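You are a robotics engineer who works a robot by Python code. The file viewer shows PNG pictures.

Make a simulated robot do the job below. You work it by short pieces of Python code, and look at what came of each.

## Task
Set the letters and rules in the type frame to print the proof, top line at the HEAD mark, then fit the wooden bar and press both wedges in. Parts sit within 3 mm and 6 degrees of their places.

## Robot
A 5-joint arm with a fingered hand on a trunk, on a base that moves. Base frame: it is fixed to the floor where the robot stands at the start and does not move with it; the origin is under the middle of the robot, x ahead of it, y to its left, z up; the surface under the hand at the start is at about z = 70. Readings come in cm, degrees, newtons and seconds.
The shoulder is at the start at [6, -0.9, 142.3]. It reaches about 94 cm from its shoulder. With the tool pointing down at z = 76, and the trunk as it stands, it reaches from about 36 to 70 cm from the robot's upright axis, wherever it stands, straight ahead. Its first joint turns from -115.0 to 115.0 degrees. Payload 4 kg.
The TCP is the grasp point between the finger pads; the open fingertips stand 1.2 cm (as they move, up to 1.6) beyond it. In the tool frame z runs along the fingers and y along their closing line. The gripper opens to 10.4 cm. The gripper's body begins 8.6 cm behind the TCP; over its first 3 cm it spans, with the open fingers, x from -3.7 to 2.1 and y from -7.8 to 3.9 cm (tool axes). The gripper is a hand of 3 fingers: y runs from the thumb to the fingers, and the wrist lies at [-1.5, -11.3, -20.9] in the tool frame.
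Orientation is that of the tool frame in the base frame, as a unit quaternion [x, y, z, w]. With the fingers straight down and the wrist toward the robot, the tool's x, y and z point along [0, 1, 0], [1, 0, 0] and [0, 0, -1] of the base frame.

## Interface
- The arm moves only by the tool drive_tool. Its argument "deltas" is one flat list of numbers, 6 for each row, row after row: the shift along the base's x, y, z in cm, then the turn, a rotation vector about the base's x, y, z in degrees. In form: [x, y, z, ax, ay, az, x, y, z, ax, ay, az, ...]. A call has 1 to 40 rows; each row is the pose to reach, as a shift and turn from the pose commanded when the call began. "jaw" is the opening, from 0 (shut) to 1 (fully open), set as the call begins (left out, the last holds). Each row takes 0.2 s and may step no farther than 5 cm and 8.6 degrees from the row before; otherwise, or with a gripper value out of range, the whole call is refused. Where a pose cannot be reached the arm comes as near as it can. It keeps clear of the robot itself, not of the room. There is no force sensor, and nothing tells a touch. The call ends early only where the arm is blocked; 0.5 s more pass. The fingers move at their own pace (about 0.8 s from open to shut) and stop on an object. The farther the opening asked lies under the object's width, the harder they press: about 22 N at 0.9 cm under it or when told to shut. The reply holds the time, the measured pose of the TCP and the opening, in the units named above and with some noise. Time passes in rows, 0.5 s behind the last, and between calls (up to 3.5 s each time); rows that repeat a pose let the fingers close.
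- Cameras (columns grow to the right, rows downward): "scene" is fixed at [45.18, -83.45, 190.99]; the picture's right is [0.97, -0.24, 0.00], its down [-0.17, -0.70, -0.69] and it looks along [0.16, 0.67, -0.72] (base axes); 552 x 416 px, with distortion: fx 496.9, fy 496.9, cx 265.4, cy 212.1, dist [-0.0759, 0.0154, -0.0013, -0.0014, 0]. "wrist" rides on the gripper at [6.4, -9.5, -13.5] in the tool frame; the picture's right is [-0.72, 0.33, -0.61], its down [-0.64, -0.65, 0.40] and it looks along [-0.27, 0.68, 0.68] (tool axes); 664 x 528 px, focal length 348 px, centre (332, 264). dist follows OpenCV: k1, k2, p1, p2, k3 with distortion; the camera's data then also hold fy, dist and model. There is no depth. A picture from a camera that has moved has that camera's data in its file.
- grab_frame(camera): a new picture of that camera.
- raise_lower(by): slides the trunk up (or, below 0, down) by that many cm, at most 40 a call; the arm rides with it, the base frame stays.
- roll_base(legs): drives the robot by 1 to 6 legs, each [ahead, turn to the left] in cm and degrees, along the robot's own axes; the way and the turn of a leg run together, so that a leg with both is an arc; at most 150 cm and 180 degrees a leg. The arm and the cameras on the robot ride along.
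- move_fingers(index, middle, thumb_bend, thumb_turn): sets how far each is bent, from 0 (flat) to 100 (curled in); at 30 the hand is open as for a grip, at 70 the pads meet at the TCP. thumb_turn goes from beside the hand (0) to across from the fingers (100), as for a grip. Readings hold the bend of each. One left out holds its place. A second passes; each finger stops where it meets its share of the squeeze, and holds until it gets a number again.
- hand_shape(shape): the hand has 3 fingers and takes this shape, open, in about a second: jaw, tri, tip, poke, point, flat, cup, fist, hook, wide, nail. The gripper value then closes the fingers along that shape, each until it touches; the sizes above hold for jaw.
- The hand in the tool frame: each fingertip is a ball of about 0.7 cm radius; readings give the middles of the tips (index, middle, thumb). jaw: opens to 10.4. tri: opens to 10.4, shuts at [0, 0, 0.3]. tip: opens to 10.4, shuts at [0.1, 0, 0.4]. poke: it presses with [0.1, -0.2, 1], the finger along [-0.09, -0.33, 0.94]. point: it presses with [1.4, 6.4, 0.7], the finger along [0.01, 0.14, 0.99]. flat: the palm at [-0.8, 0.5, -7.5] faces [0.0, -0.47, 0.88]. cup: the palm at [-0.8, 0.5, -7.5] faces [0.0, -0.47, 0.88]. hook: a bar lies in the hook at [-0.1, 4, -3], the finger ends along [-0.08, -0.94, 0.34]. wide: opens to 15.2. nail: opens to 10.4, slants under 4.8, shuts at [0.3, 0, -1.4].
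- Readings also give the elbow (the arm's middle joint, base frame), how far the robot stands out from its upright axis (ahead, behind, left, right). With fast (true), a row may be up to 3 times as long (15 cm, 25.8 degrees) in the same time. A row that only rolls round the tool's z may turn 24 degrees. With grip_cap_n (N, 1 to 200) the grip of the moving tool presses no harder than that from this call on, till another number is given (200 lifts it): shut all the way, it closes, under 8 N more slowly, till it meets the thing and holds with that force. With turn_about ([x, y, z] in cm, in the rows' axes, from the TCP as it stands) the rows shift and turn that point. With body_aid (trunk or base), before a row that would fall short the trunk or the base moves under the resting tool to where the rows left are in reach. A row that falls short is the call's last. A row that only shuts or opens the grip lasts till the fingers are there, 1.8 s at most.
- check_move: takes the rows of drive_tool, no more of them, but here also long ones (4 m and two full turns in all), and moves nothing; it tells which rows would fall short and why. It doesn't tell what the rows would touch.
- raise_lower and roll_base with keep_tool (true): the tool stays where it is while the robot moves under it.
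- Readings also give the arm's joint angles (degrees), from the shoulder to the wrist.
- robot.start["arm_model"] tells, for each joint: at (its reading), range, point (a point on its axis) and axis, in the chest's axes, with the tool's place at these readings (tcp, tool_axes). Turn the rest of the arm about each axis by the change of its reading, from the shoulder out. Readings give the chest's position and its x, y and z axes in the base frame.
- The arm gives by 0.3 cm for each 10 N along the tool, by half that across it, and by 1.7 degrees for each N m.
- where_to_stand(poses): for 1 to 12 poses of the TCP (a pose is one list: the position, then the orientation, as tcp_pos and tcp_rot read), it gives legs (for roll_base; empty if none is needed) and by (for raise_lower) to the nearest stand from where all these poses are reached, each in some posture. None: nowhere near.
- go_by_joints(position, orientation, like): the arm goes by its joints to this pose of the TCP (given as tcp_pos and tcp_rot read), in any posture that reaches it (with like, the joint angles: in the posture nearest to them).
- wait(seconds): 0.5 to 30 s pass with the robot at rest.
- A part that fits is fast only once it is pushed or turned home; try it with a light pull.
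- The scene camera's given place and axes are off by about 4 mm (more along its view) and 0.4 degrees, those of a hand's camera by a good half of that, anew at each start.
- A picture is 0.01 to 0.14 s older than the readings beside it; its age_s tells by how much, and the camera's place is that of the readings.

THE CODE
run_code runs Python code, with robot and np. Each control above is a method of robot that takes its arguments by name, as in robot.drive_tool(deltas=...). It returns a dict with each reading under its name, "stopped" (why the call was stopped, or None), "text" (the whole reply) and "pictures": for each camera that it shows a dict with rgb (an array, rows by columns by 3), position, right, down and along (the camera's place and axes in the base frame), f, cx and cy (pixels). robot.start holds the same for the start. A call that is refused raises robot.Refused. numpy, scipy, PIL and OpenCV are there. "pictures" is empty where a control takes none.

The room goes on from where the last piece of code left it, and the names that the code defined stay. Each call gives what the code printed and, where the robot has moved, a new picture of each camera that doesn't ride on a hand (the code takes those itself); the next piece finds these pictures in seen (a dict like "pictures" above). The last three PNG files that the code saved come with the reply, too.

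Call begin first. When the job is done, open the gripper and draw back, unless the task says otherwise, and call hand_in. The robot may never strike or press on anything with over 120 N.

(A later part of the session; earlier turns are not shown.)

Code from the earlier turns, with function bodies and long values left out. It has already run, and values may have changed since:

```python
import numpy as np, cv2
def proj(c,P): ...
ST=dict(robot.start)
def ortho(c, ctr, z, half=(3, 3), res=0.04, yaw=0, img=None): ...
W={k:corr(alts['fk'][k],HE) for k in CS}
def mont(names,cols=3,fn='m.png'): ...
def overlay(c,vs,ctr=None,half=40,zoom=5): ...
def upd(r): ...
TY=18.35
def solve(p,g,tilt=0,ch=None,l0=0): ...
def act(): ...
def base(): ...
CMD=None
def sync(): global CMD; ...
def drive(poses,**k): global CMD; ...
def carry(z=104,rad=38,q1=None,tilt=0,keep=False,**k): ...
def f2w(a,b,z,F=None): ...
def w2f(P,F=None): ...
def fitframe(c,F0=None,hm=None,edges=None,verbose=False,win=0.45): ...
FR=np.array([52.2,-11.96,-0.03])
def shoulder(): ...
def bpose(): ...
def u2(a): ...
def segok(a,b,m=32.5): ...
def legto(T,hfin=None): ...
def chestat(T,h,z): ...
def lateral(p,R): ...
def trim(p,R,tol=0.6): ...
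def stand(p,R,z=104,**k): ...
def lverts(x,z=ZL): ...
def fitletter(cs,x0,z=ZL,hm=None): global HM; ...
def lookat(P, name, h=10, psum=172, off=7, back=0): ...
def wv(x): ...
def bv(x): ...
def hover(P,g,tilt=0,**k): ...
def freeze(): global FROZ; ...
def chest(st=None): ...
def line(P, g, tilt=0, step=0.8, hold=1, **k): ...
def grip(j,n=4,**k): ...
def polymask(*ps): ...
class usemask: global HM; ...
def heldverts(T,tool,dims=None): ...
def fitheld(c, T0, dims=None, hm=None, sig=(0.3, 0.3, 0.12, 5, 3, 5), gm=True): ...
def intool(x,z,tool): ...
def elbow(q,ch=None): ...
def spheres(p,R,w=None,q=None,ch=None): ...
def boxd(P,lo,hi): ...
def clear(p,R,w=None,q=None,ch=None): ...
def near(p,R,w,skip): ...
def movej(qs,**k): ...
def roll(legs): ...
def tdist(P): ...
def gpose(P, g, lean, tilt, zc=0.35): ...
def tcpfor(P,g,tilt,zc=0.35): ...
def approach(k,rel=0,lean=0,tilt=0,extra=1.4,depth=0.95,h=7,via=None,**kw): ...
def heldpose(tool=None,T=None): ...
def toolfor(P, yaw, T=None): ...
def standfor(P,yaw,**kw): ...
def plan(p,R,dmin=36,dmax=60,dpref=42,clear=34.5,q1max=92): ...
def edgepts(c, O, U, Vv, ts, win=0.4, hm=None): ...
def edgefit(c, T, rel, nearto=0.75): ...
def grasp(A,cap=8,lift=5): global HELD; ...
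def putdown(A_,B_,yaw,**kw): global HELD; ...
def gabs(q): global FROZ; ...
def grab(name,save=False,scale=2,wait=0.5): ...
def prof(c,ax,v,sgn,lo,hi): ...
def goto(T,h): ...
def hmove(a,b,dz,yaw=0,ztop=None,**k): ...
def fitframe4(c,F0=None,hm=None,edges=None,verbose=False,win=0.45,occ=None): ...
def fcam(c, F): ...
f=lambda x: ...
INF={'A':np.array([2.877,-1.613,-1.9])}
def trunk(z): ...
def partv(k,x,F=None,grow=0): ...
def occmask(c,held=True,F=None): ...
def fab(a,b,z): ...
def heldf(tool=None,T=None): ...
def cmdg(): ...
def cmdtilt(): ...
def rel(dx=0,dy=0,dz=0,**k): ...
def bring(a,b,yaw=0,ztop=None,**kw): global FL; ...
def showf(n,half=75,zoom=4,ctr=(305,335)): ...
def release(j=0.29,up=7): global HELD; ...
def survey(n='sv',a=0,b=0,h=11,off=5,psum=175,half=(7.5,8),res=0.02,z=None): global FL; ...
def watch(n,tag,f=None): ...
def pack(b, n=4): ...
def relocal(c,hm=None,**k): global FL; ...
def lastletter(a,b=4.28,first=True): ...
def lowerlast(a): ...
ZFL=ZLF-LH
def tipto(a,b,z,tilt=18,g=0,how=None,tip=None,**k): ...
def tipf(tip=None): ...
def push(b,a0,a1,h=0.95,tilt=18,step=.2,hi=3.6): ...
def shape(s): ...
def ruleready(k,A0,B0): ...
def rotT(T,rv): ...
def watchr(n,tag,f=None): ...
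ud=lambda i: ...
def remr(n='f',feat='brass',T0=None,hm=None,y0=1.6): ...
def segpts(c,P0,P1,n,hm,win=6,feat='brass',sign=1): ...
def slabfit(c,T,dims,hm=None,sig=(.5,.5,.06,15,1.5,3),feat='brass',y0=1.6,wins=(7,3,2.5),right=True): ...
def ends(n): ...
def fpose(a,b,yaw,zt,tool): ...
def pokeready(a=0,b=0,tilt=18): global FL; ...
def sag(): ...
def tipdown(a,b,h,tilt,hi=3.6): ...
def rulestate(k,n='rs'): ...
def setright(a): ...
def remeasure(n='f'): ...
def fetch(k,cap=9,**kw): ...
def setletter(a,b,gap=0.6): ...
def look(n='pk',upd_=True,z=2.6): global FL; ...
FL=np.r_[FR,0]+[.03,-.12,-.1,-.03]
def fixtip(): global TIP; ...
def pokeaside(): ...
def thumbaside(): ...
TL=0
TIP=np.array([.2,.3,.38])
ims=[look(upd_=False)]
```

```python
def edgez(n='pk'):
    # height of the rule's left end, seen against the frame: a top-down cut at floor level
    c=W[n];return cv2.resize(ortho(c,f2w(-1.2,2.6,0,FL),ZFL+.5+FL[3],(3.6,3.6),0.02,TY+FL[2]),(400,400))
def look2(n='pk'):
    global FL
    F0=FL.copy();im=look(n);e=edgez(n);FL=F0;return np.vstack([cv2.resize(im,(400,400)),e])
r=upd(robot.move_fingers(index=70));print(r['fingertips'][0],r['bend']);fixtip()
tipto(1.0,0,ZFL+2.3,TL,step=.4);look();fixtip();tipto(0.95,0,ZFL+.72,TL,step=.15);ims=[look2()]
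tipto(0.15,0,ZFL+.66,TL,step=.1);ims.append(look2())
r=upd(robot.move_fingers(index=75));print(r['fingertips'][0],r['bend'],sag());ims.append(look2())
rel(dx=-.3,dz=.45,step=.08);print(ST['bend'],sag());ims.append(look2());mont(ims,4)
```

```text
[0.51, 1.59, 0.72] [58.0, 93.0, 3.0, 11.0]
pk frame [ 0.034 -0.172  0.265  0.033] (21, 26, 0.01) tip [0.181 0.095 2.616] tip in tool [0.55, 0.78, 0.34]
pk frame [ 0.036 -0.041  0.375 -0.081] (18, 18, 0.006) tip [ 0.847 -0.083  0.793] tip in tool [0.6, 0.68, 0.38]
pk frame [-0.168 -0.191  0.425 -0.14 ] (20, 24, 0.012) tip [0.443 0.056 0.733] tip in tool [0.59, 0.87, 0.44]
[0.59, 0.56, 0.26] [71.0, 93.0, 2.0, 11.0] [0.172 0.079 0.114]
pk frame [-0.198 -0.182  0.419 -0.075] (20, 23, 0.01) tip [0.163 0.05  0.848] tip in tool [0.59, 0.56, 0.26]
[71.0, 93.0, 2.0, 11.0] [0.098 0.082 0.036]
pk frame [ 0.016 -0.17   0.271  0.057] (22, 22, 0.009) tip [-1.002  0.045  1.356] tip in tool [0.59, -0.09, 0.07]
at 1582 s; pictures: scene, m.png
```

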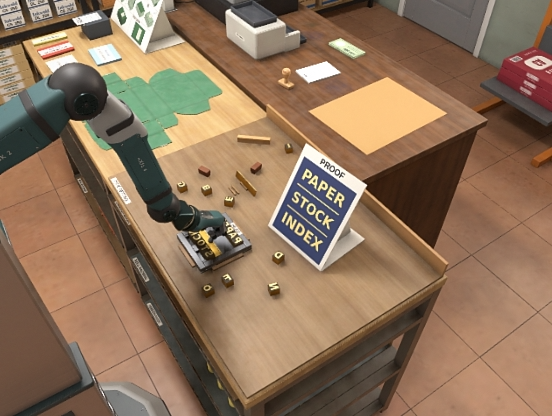

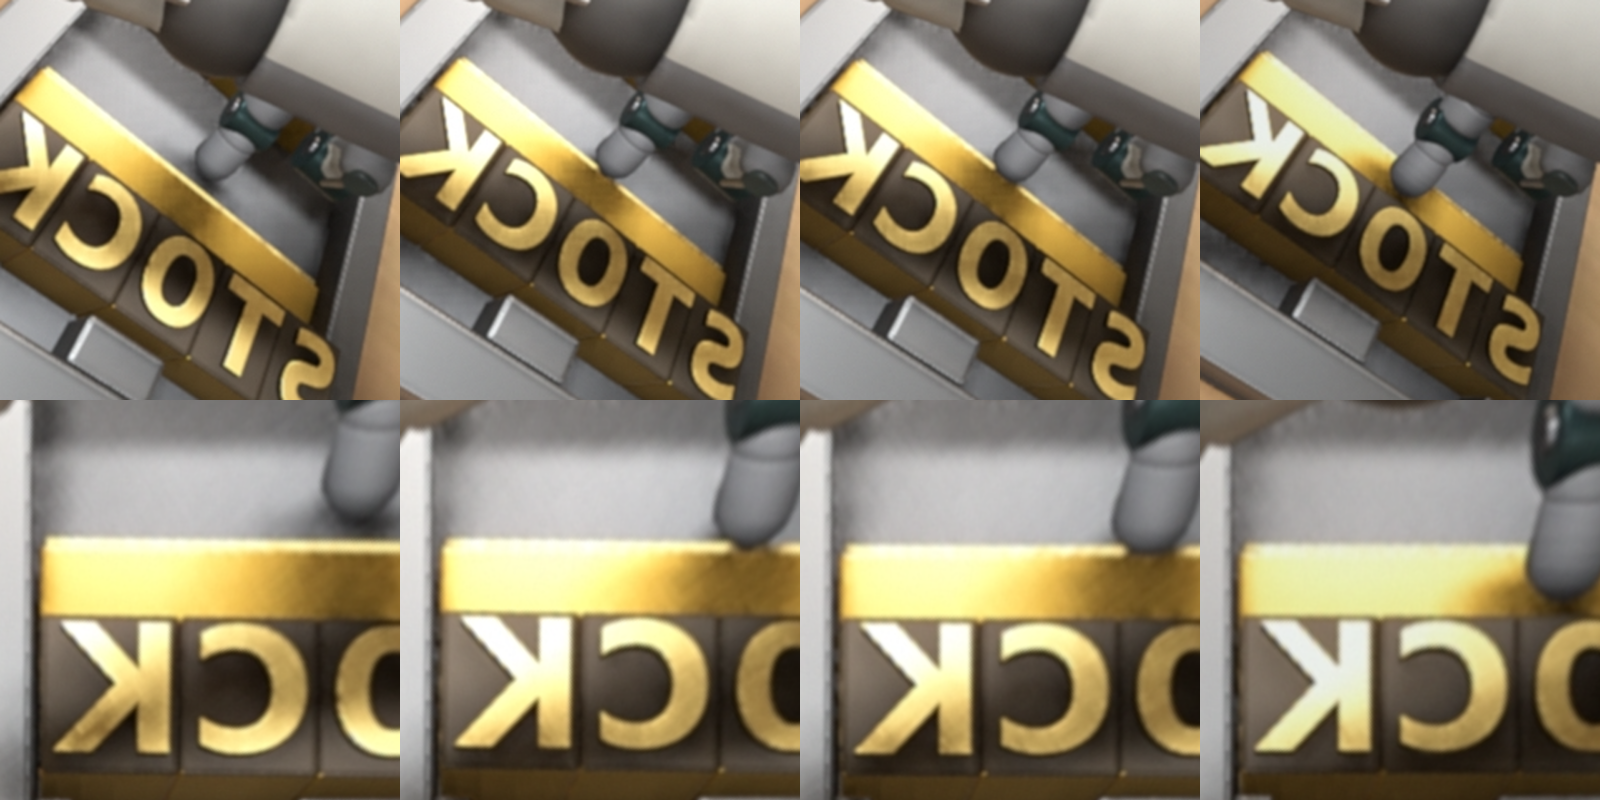

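```python
rel(dz=1,step=.3);rel(dz=7,step=1)
for i in range(2):upd(robot.move_fingers(thumb_bend=40,thumb_turn=0))
ims=[]
for b in(72,77,82,87):
    upd(robot.move_fingers(index=b));r=upd(robot.wait(seconds=1.5));c=grab('n');t=np.array(r['fingertips'][0]);print(r['fingertips'][0],r['bend'])
    u=proj(c,CMD[0]+CMD[1]@t)[0];im=overlay(c,[],u+[8,-6],36,6);im=(255*(im/255.)**.6).astype(np.uint8);ims.append(im)
mont(ims,4)
```

```text
[0.59, 0.21, 0.24] [72.0, 93.0, 37.0, 7.0]
[0.66, -0.6, -0.43] [76.0, 93.0, 36.0, 4.0]
[0.44, -1.4, -1.86] [82.0, 93.0, 41.0, 2.0]
[0.44, -1.73, -3.18] [87.0, 93.0, 37.0, 3.0]
at 1601 s; pictures: scene, m.png
```

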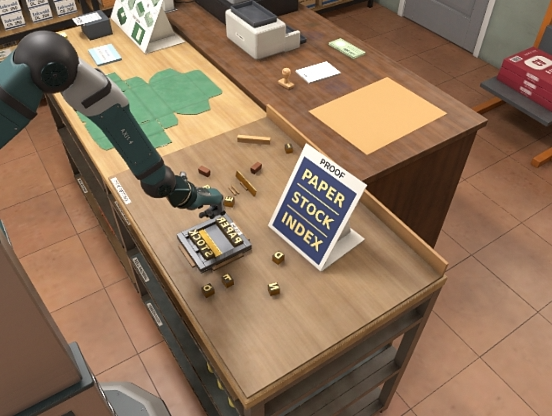

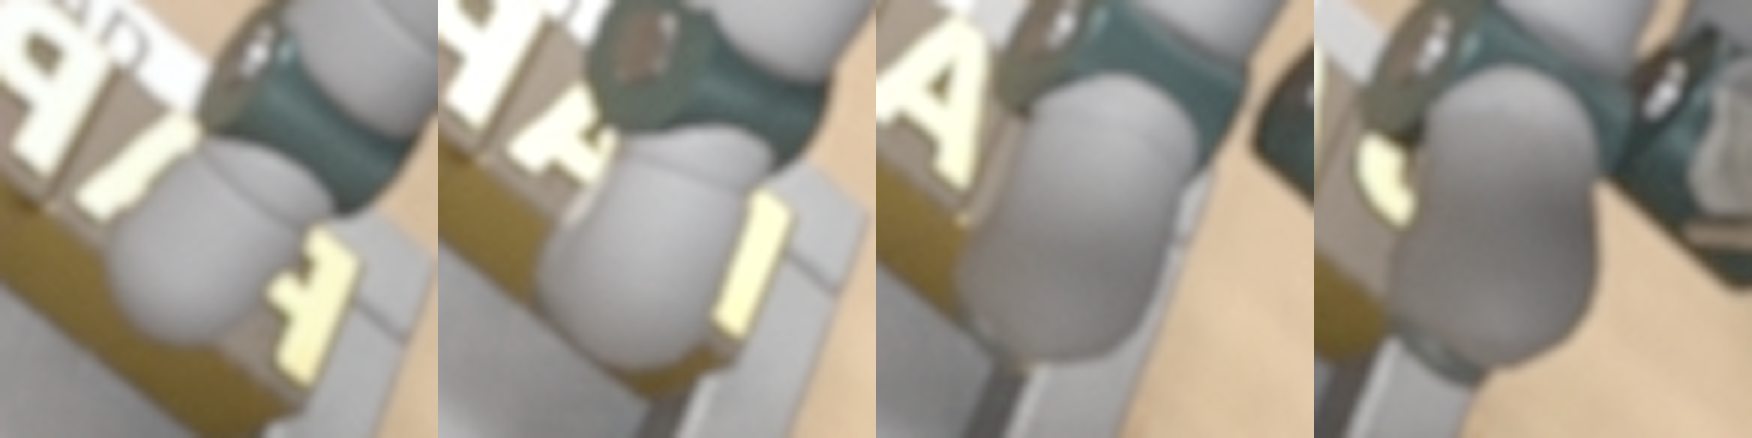

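```python
carry(104,47);shape('jaw');shape('nail');r=grip(.2,n=6);print(r['fingertips'],r['bend']);grab('n1')
for b,t in((35,80),(30,55),(20,40),(10,25),(25,12),(40,0),(30,0),(40,0)):
    for i in range(2):r=upd(robot.move_fingers(thumb_bend=b,thumb_turn=t))
    r=upd(robot.wait(seconds=1));print(b,t,r['fingertips'][0],r['fingertips'][2],r['bend'])
    if r['fingertips'][2][2]<-7.5:break
c=grab('n2');ims=[]
for n in('n1','n2'):
    c=W[n];u=proj(c,c['tool'][0]+c['tool'][1]@c['st']['fingertips'][0])[0];im=overlay(c,[],u+[0,10],45,7);ims.append((255*(im/255.)**.6).astype(np.uint8))
mont(ims,2)
```

```text
jaw [[0.62, 5.81, 0.36], [-1.14, 6.0, 0.44], [0.01, -5.84, 0.16]] [31.0, 30.0, 34.0, 97.0]
nail [[0.08, 5.78, 0.4], [-0.91, -0.42, -4.63], [-0.01, -5.92, 0.11]] [31.0, 93.0, 34.0, 97.0]
[[0.26, 1.87, -1.39], [-0.91, -0.42, -4.63], [0.3, -1.76, -1.37]] [72.0, 93.0, 50.0, 100.0]
35 80 [0.26, 1.87, -1.39] [1.76, -4.83, 0.12] [72.0, 93.0, 33.0, 95.0]
30 55 [0.26, 1.87, -1.39] [4.7, -5.98, -0.72] [72.0, 93.0, 30.0, 66.0]
20 40 [0.26, 1.87, -1.39] [8.0, -6.0, -3.13] [72.0, 93.0, 27.0, 45.0]
10 25 [0.26, 1.87, -1.39] [9.61, -5.64, -5.47] [72.0, 93.0, 16.0, 24.0]
25 12 [0.26, 1.87, -1.39] [10.32, -4.14, -6.58] [72.0, 93.0, 33.0, 12.0]
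40 0 [0.26, 1.87, -1.39] [10.39, -1.73, -7.57] [72.0, 93.0, 39.0, 5.0]
at 1637 s; pictures: scene, m.png
```

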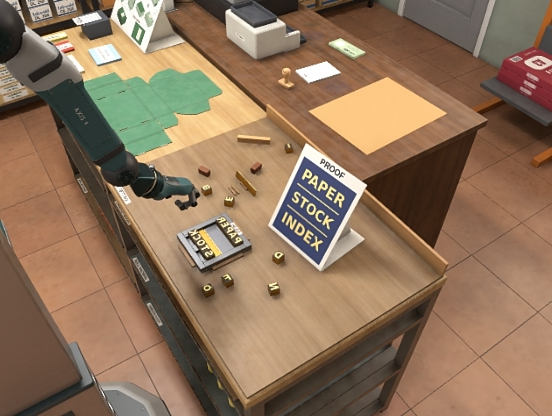

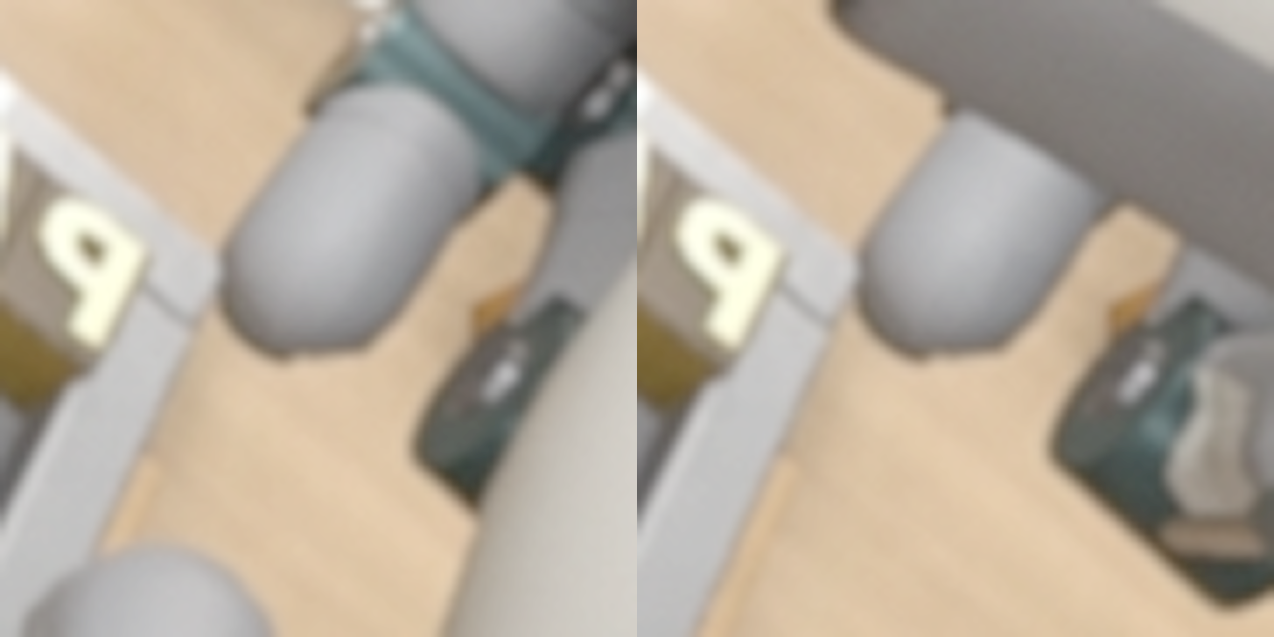

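```python
fixtip();TL=-10;FL=np.r_[FR,0]
tipto(0.7,0,100,TL,how=hover);tipto(0.7,0,ZFL+4,TL,how=hover);look();fixtip()
tipdown(0.7,0,1.3,TL,hi=3.4);look();fixtip()
tipto(0.7,0,ZFL+.62,TL,step=.12);ims=[look2()];print(sag())
tipto(-0.1,0,ZFL+.6,TL,step=.08);ims.append(look2());print(sag())
tipto(-0.4,0,ZFL+1.0,TL,step=.06);ims.append(look2());print(sag())
tipto(-0.6,0,ZFL+1.5,TL,step=.06);ims.append(look2());print(sag());mont(ims,4)
```

```text
pk frame [ 0.008 -0.076  0.257  0.015] (24, 26, 0.011) tip [0.692 0.073 3.985] tip in tool [0.26, 1.87, -1.39]
pk frame [ 0.035 -0.142  0.413 -0.089] (23, 22, 0.015) tip [0.522 0.086 1.35 ] tip in tool [0.28, 1.73, -1.31]
note: pk reading - command [0.113 0.072 0.501] [-0.101  0.069  0.648]
pk frame [ 0.091 -0.199  0.239 -0.457] (22, 15, 0.013) tip [0.296 0.121 1.262] tip in tool [0.34, 1.34, -1.52]
[0.113 0.072 0.501]
note: pk reading - command [0.274 0.086 0.281] [0.272 0.058 0.388]
pk frame [-0.195 -0.206  0.31  -0.246] (24, 15, 0.01) tip [-0.124  0.064  1.096] tip in tool [0.28, 1.42, -1.6]
[0.274 0.086 0.281]
pk frame [-0.119 -0.027  0.164 -0.006] (25, 16, 0.011) tip [-0.54   0.014  1.263] tip in tool [0.41, 1.38, -1.6]
[ 0.143 -0.113  0.043]
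pk frame [-0.06  -0.043  0.245 -0.016] (26, 19, 0.011) tip [-0.764 -0.04   1.624] tip in tool [0.34, 1.44, -1.46]
[ 0.029 -0.109  0.   ]
at 1656 s; pictures: scene, m.png
```

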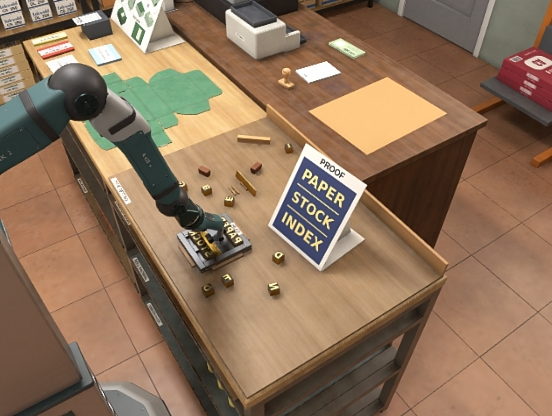

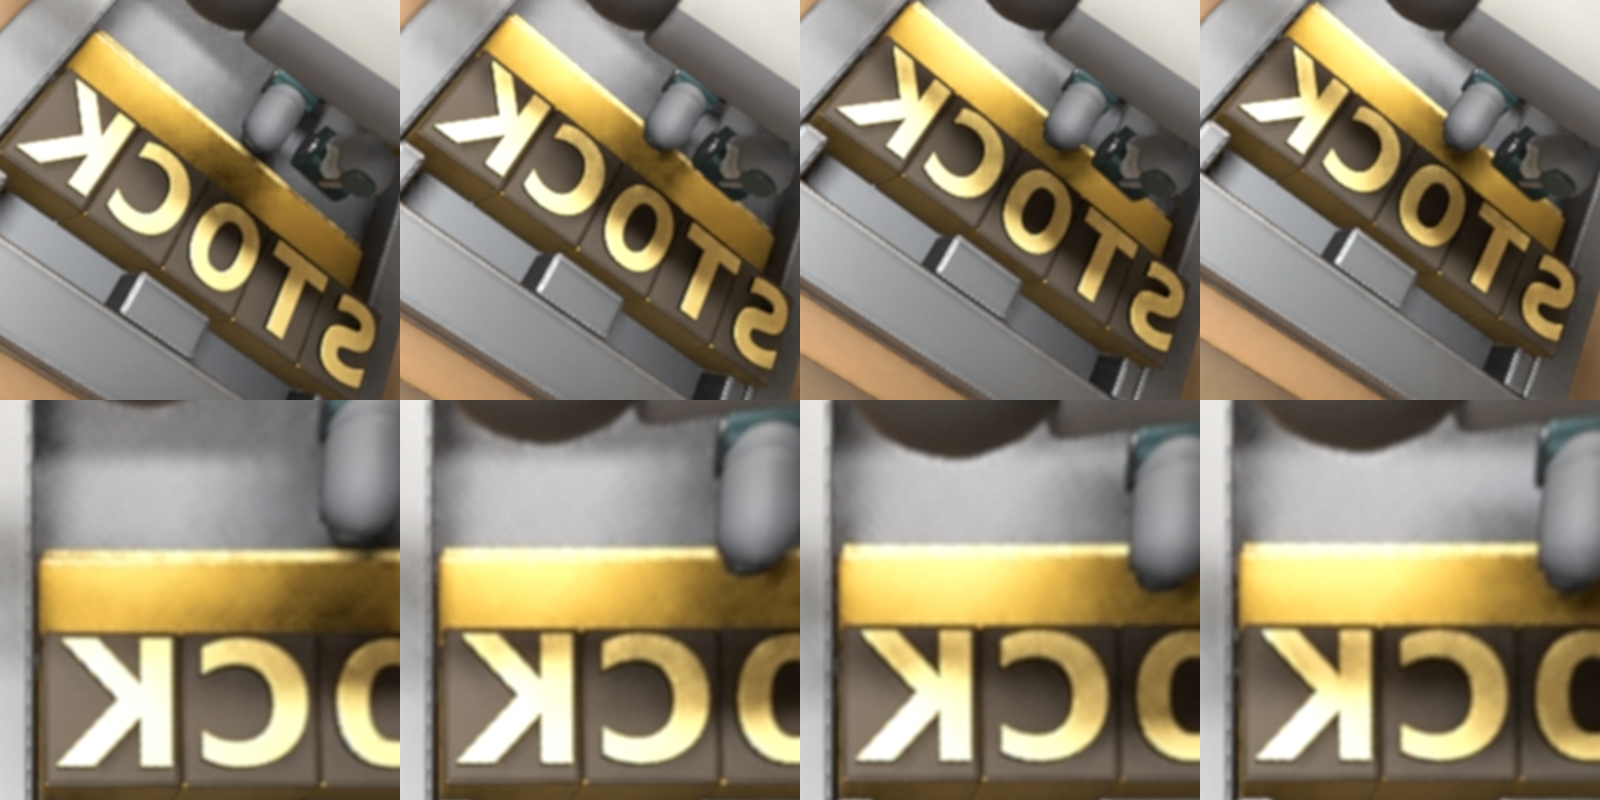

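```python
TL=-6;fixtip();tipto(-.6,0,ZFL+2.0,TL,step=.3);tipto(1.1,0,ZFL+2.0,TL,step=.4);look();fixtip()
ims=[]
for z in(1.4,1.0,.7):
    tipto(1.1,0,ZFL+z,TL,step=.12);ims.append(look2());print(sag());fixtip()
mont(ims,3)
```

```text
pk frame [ 0.087 -0.116  0.354  0.023] (20, 23, 0.007) tip [0.939 0.096 2.09 ] tip in tool [0.46, 1.31, -1.65]
note: pk reading - command [0.053 0.117 0.394] [-0.003  0.24   0.459]
pk frame [ 0.058 -0.211  0.351 -0.381] (19, 18, 0.008) tip [0.783 0.017 1.861] tip in tool [0.38, 0.96, -1.67]
[0.053 0.117 0.394]
note: pk reading - command [0.108 0.046 0.637] [ 0.037 -0.012  0.806]
pk frame [ 0.062 -0.275  0.222 -0.06 ] (16, 12, 0.01) tip [0.707 0.274 1.499] tip in tool [0.49, 0.5, -2.04]
[0.108 0.046 0.637]
note: pk reading - command [ 0.264 -0.063  1.217] [-0.101  0.03   1.431]
frame reading rejected [ 0.094 -0.187 -0.049 -0.569] (14, 13, 0.005)
pk frame [ 0.087 -0.116  0.354  0.023] None tip [0.493 0.166 1.135] tip in tool [0.65, -0.15, -2.41]
[ 0.264 -0.063  1.217]
at 1665 s; pictures: scene, m.png
```

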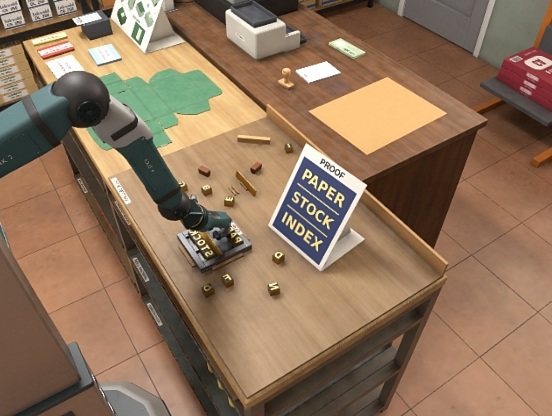

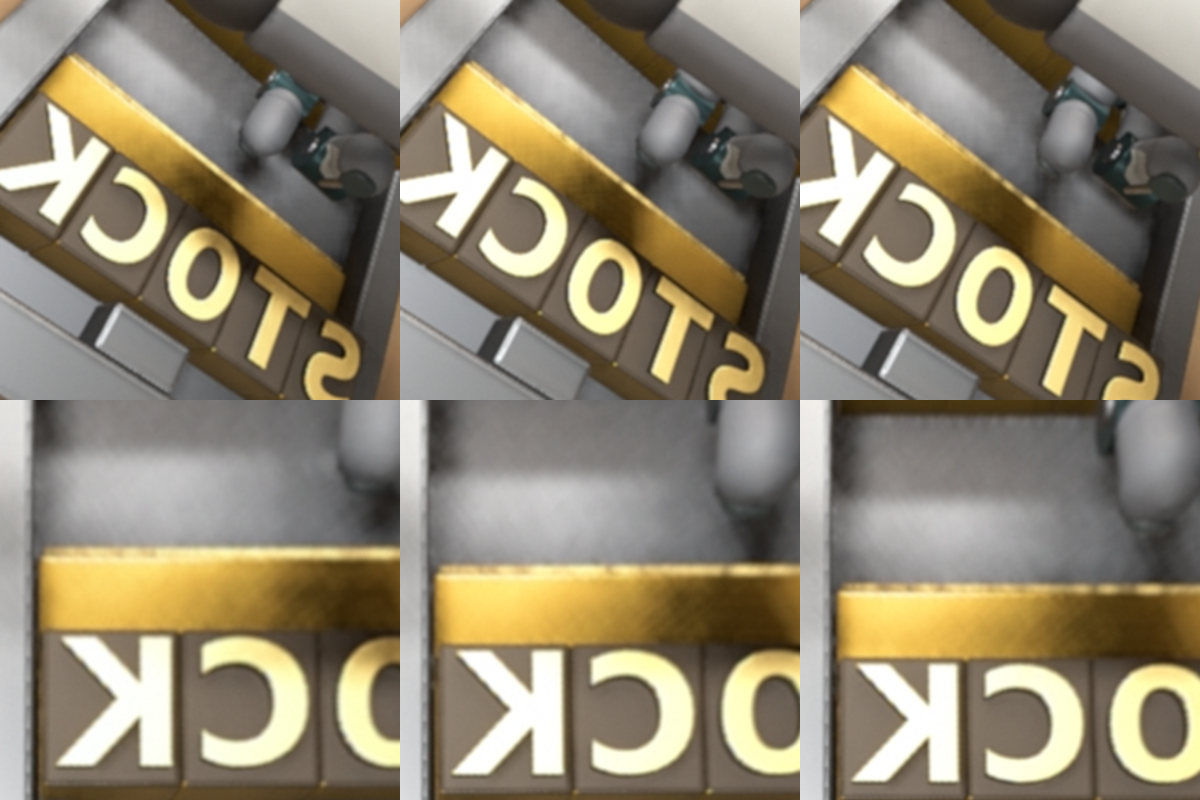

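```python
rel(dz=2,step=.3);rel(dz=5,step=1);print(ST['fingertips'],ST['bend'])
def nailaside(j=.28):
    carry(104,47);shape('jaw');shape('nail');r=grip(j,n=6)
    for b,t in((35,80),(30,55),(20,40),(10,25),(25,12),(40,0),(30,0),(40,0)):
        for i in range(2):r=upd(robot.move_fingers(thumb_bend=b,thumb_turn=t))
        r=upd(robot.wait(seconds=1))
        if r['fingertips'][2][2]<-7.3:break
    print(r['fingertips'],r['bend']);fixtip()
nailaside();TL=-5;FL=np.r_[FR,0]
tipto(0.7,0,100,TL,how=hover);tipto(0.7,0,ZFL+3.4,TL,how=hover);look();fixtip()
ims=[]
for z in(2.4,1.8,1.4,1.1,.85):
    tipto(0.68,0,ZFL+z,TL,step=.15);im=look2();s_=sag();print(s_,ST['fingertips'][1]);fixtip()
    if z<1.5:ims.append(im)
    if s_[2]>.3:break
mont(ims or [im],3)
```

```text
[[0.58, 0.01, -2.4], [-0.87, -0.59, -4.96], [10.51, -1.0, -8.84]] [81.0, 95.0, 37.0, 3.0]
jaw [[0.5, 5.76, 0.24], [-1.04, 5.92, 0.46], [0.02, -5.98, 0.21]] [32.0, 30.0, 30.0, 97.0]
nail [[0.01, 5.86, 0.33], [-0.88, -0.34, -4.66], [0.02, -5.98, 0.21]] [30.0, 93.0, 30.0, 97.0]
[[0.17, 2.17, -1.42], [-0.85, -0.39, -4.67], [10.46, -1.59, -7.78]] [71.0, 93.0, 37.0, 8.0]
pk frame [ 0.072 -0.083  0.387  0.034] (24, 23, 0.009) tip [0.629 0.078 3.366] tip in tool [0.17, 2.17, -1.42]
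pk frame [-0.085 -0.125  0.442  0.041] (22, 22, 0.009) tip [0.837 0.04  2.393] tip in tool [0.17, 2.17, -1.42]
[0.16  0.071 0.008] [-0.85, -0.39, -4.67]
pk frame [ 0.038 -0.117  0.402 -0.049] (23, 19, 0.01) tip [0.714 0.034 1.883] tip in tool [0.17, 2.17, -1.42]
[0.029 0.071 0.055] [-0.85, -0.39, -4.67]
pk frame [ 0.043 -0.12   0.437 -0.031] (22, 17, 0.013) tip [0.709 0.037 1.465] tip in tool [0.17, 2.17, -1.42]
[0.029 0.071 0.076] [-0.85, -0.39, -4.67]
pk frame [ 0.021 -0.14   0.488 -0.036] (22, 15, 0.012) tip [ 0.69  -0.014  1.154] tip in tool [0.1, 2.13, -1.4]
[0.123 0.077 0.105] [-0.85, -0.39, -4.67]
pk frame [ 0.13  -0.08   0.392 -0.117] (23, 14, 0.013) tip [ 0.622 -0.002  1.001] tip in tool [0.1, 2.13, -1.4]
[-0.024  0.     0.12 ] [-0.85, -0.39, -4.67]
at 1716 s; pictures: scene, m.png
```

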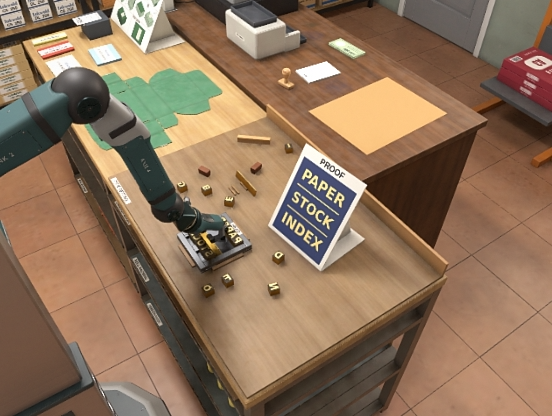

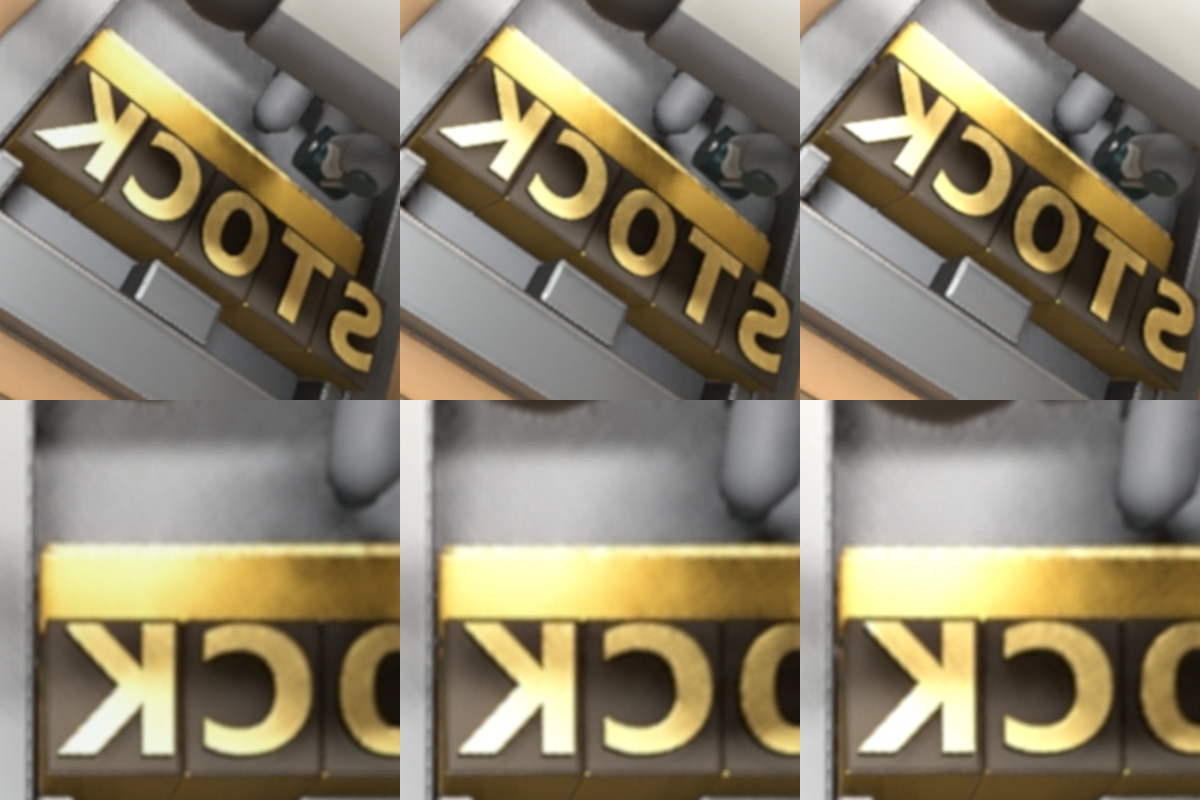

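```python
import inspect
print(TIP,TL)
look2()
```

```text
[ 0.1   2.13 -1.4 ] -5
pk frame [ 0.13  -0.081  0.373 -0.119] (23, 14, 0.013) tip [ 0.622 -0.001  1.003] tip in tool [0.1, 2.13, -1.4]
at 1716 s; pictures: scene
```

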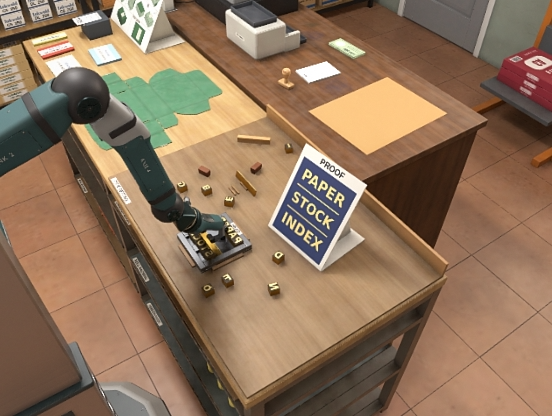

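```python
from PIL import Image
im=look2();Image.fromarray(im).save('a.png')
Image.fromarray(W['pk']['rgb']).resize((1328,1056)).save('b.png')
```

```text
pk frame [ 0.13  -0.08   0.371 -0.115] (23, 15, 0.013) tip [ 0.622 -0.002  0.999] tip in tool [0.1, 2.13, -1.4]
at 1717 s; pictures: scene, a.png, b.png
```

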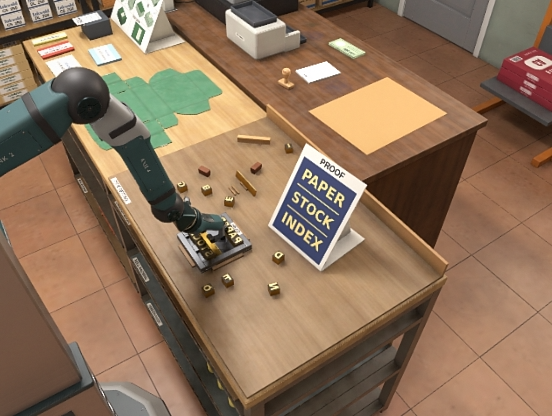

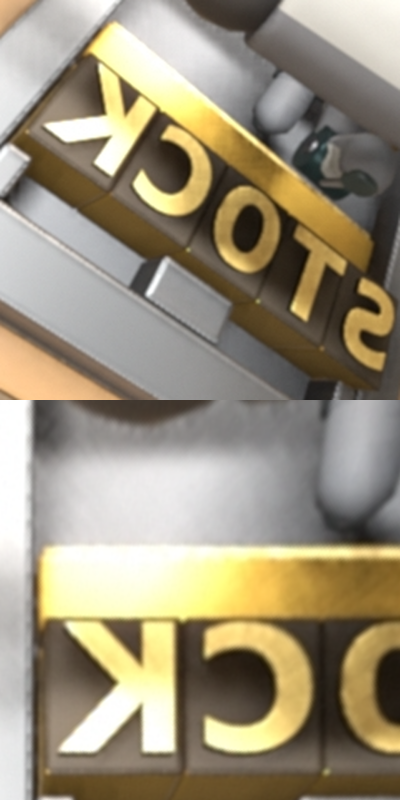

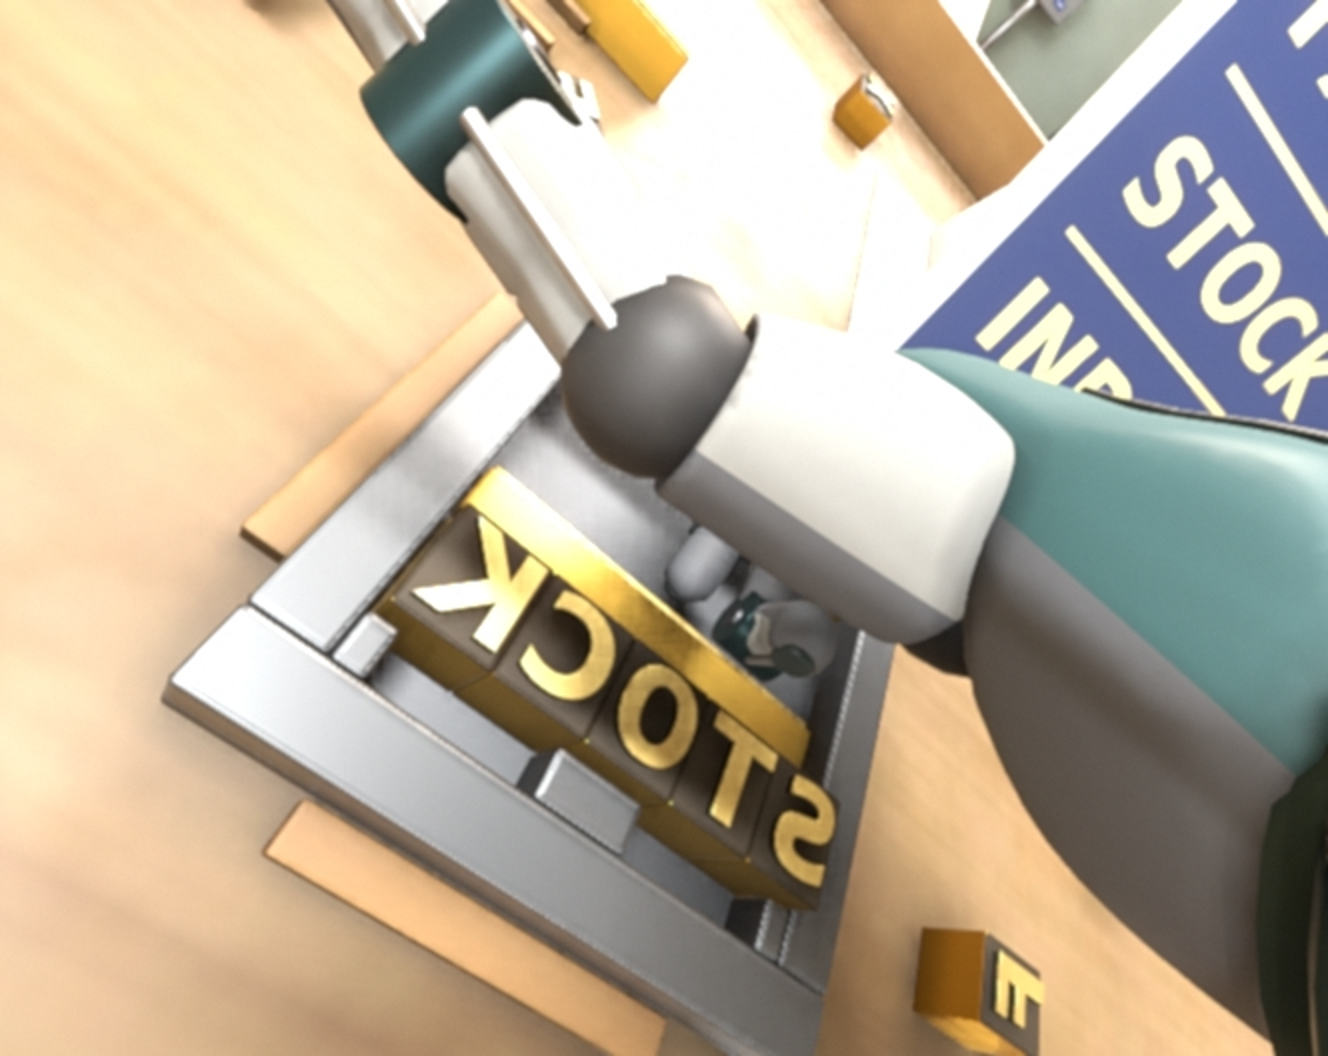

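```python
ims=[]
tipto(0.68,0,ZFL+.68,TL,step=.1,hold=2);print(sag(),ST['fingertips'][0],ST['bend']);ims.append(look2())
tipto(0.35,0,ZFL+.68,TL,step=.1,hold=2);print(sag(),ST['fingertips'][0],ST['bend']);ims.append(look2())
tipto(0.05,0,ZFL+.68,TL,step=.1,hold=2);print(sag(),ST['fingertips'][0],ST['bend']);ims.append(look2())
Image.fromarray(np.hstack(ims)).save('a.png')
```

```text
[0.108 0.006 0.226] [0.12, 2.05, -1.5] [71.0, 93.0, 37.0, 3.0]
pk frame [ 0.151 -0.123  0.545 -0.116] (23, 15, 0.012) tip [0.53  0.06  0.937] tip in tool [0.12, 2.05, -1.5]
[0.13  0.102 0.162] [0.22, 2.03, -1.54] [71.0, 93.0, 37.0, 3.0]
pk frame [-0.021 -0.152  0.425 -0.123] (23, 14, 0.012) tip [0.357 0.189 0.985] tip in tool [0.22, 2.03, -1.54]
[0.291 0.098 0.178] [0.19, 2.21, -1.47] [71.0, 93.0, 37.0, 3.0]
pk frame [-0.179 -0.164  0.364 -0.084] (24, 14, 0.014) tip [0.387 0.169 0.86 ] tip in tool [0.19, 2.21, -1.47]
at 1723 s; pictures: scene, a.png
```

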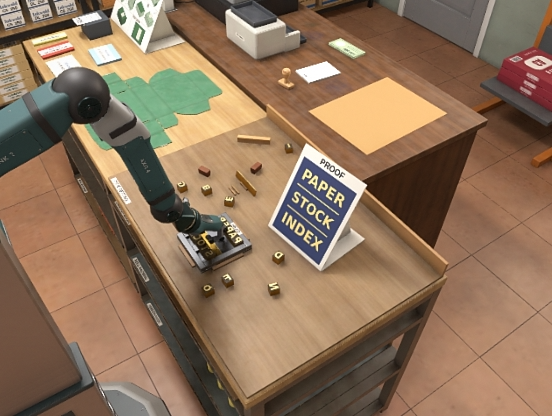

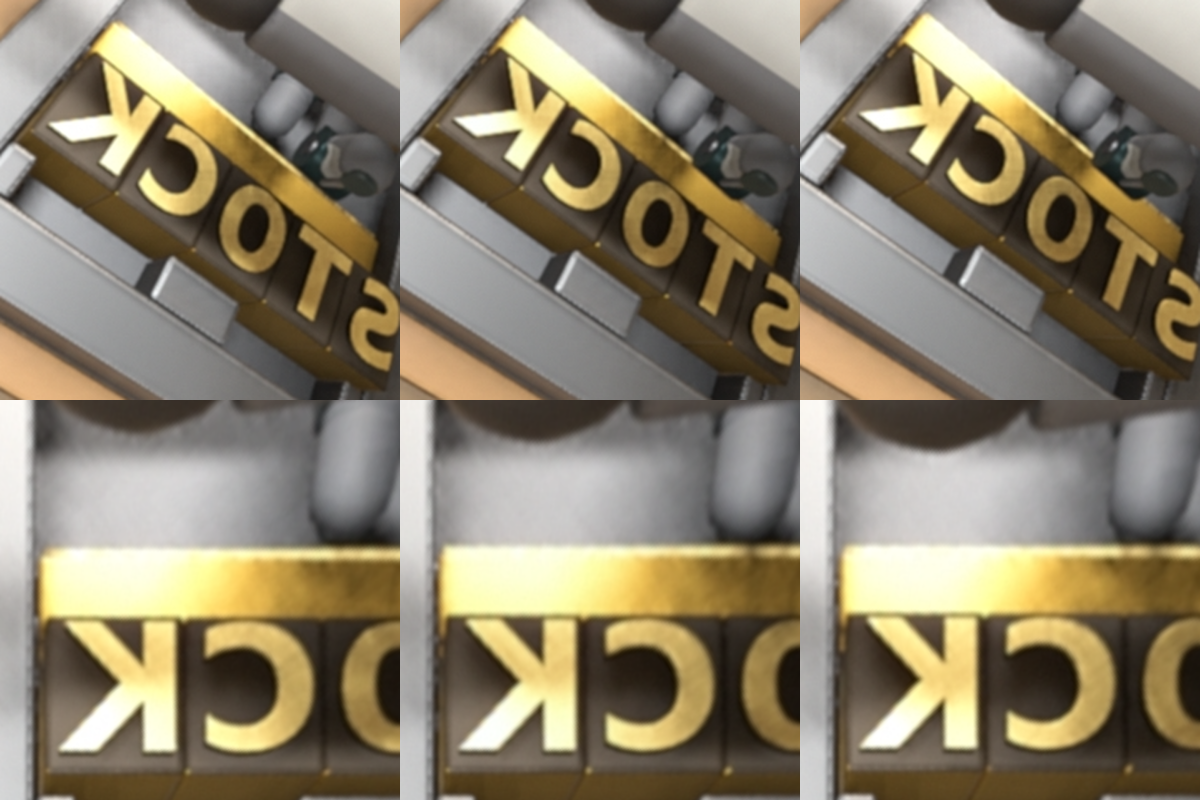

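```python
ims=[]
for a_,z_ in ((0.05,1.0),(0.0,1.3),(-0.1,1.6)):
    tipto(a_,0,ZFL+z_,TL,step=.1,hold=2);print(sag(),ST['fingertips'][0],ST['bend']);ims.append(look2())
Image.fromarray(np.hstack(ims)).save('a.png')
```

```text
[ 0.144  0.012 -0.077] [0.22, 2.28, -1.53] [70.0, 93.0, 37.0, 3.0]
pk frame [-0.061 -0.113  0.469  0.079] (24, 18, 0.01) tip [0.345 0.148 1.071] tip in tool [0.22, 2.28, -1.53]
[ 0.019  0.006 -0.059] [0.21, 2.14, -1.66] [71.0, 93.0, 37.0, 3.0]
pk frame [ 0.044 -0.08   0.389  0.058] (25, 19, 0.011) tip [0.061 0.107 1.534] tip in tool [0.21, 2.14, -1.66]
[0.099 0.007 0.014] [0.21, 2.14, -1.66] [71.0, 93.0, 37.0, 3.0]
pk frame [ 0.061 -0.061  0.448  0.069] (26, 19, 0.011) tip [-0.056  0.088  1.823] tip in tool [0.21, 2.14, -1.66]
at 1728 s; pictures: scene, a.png
```

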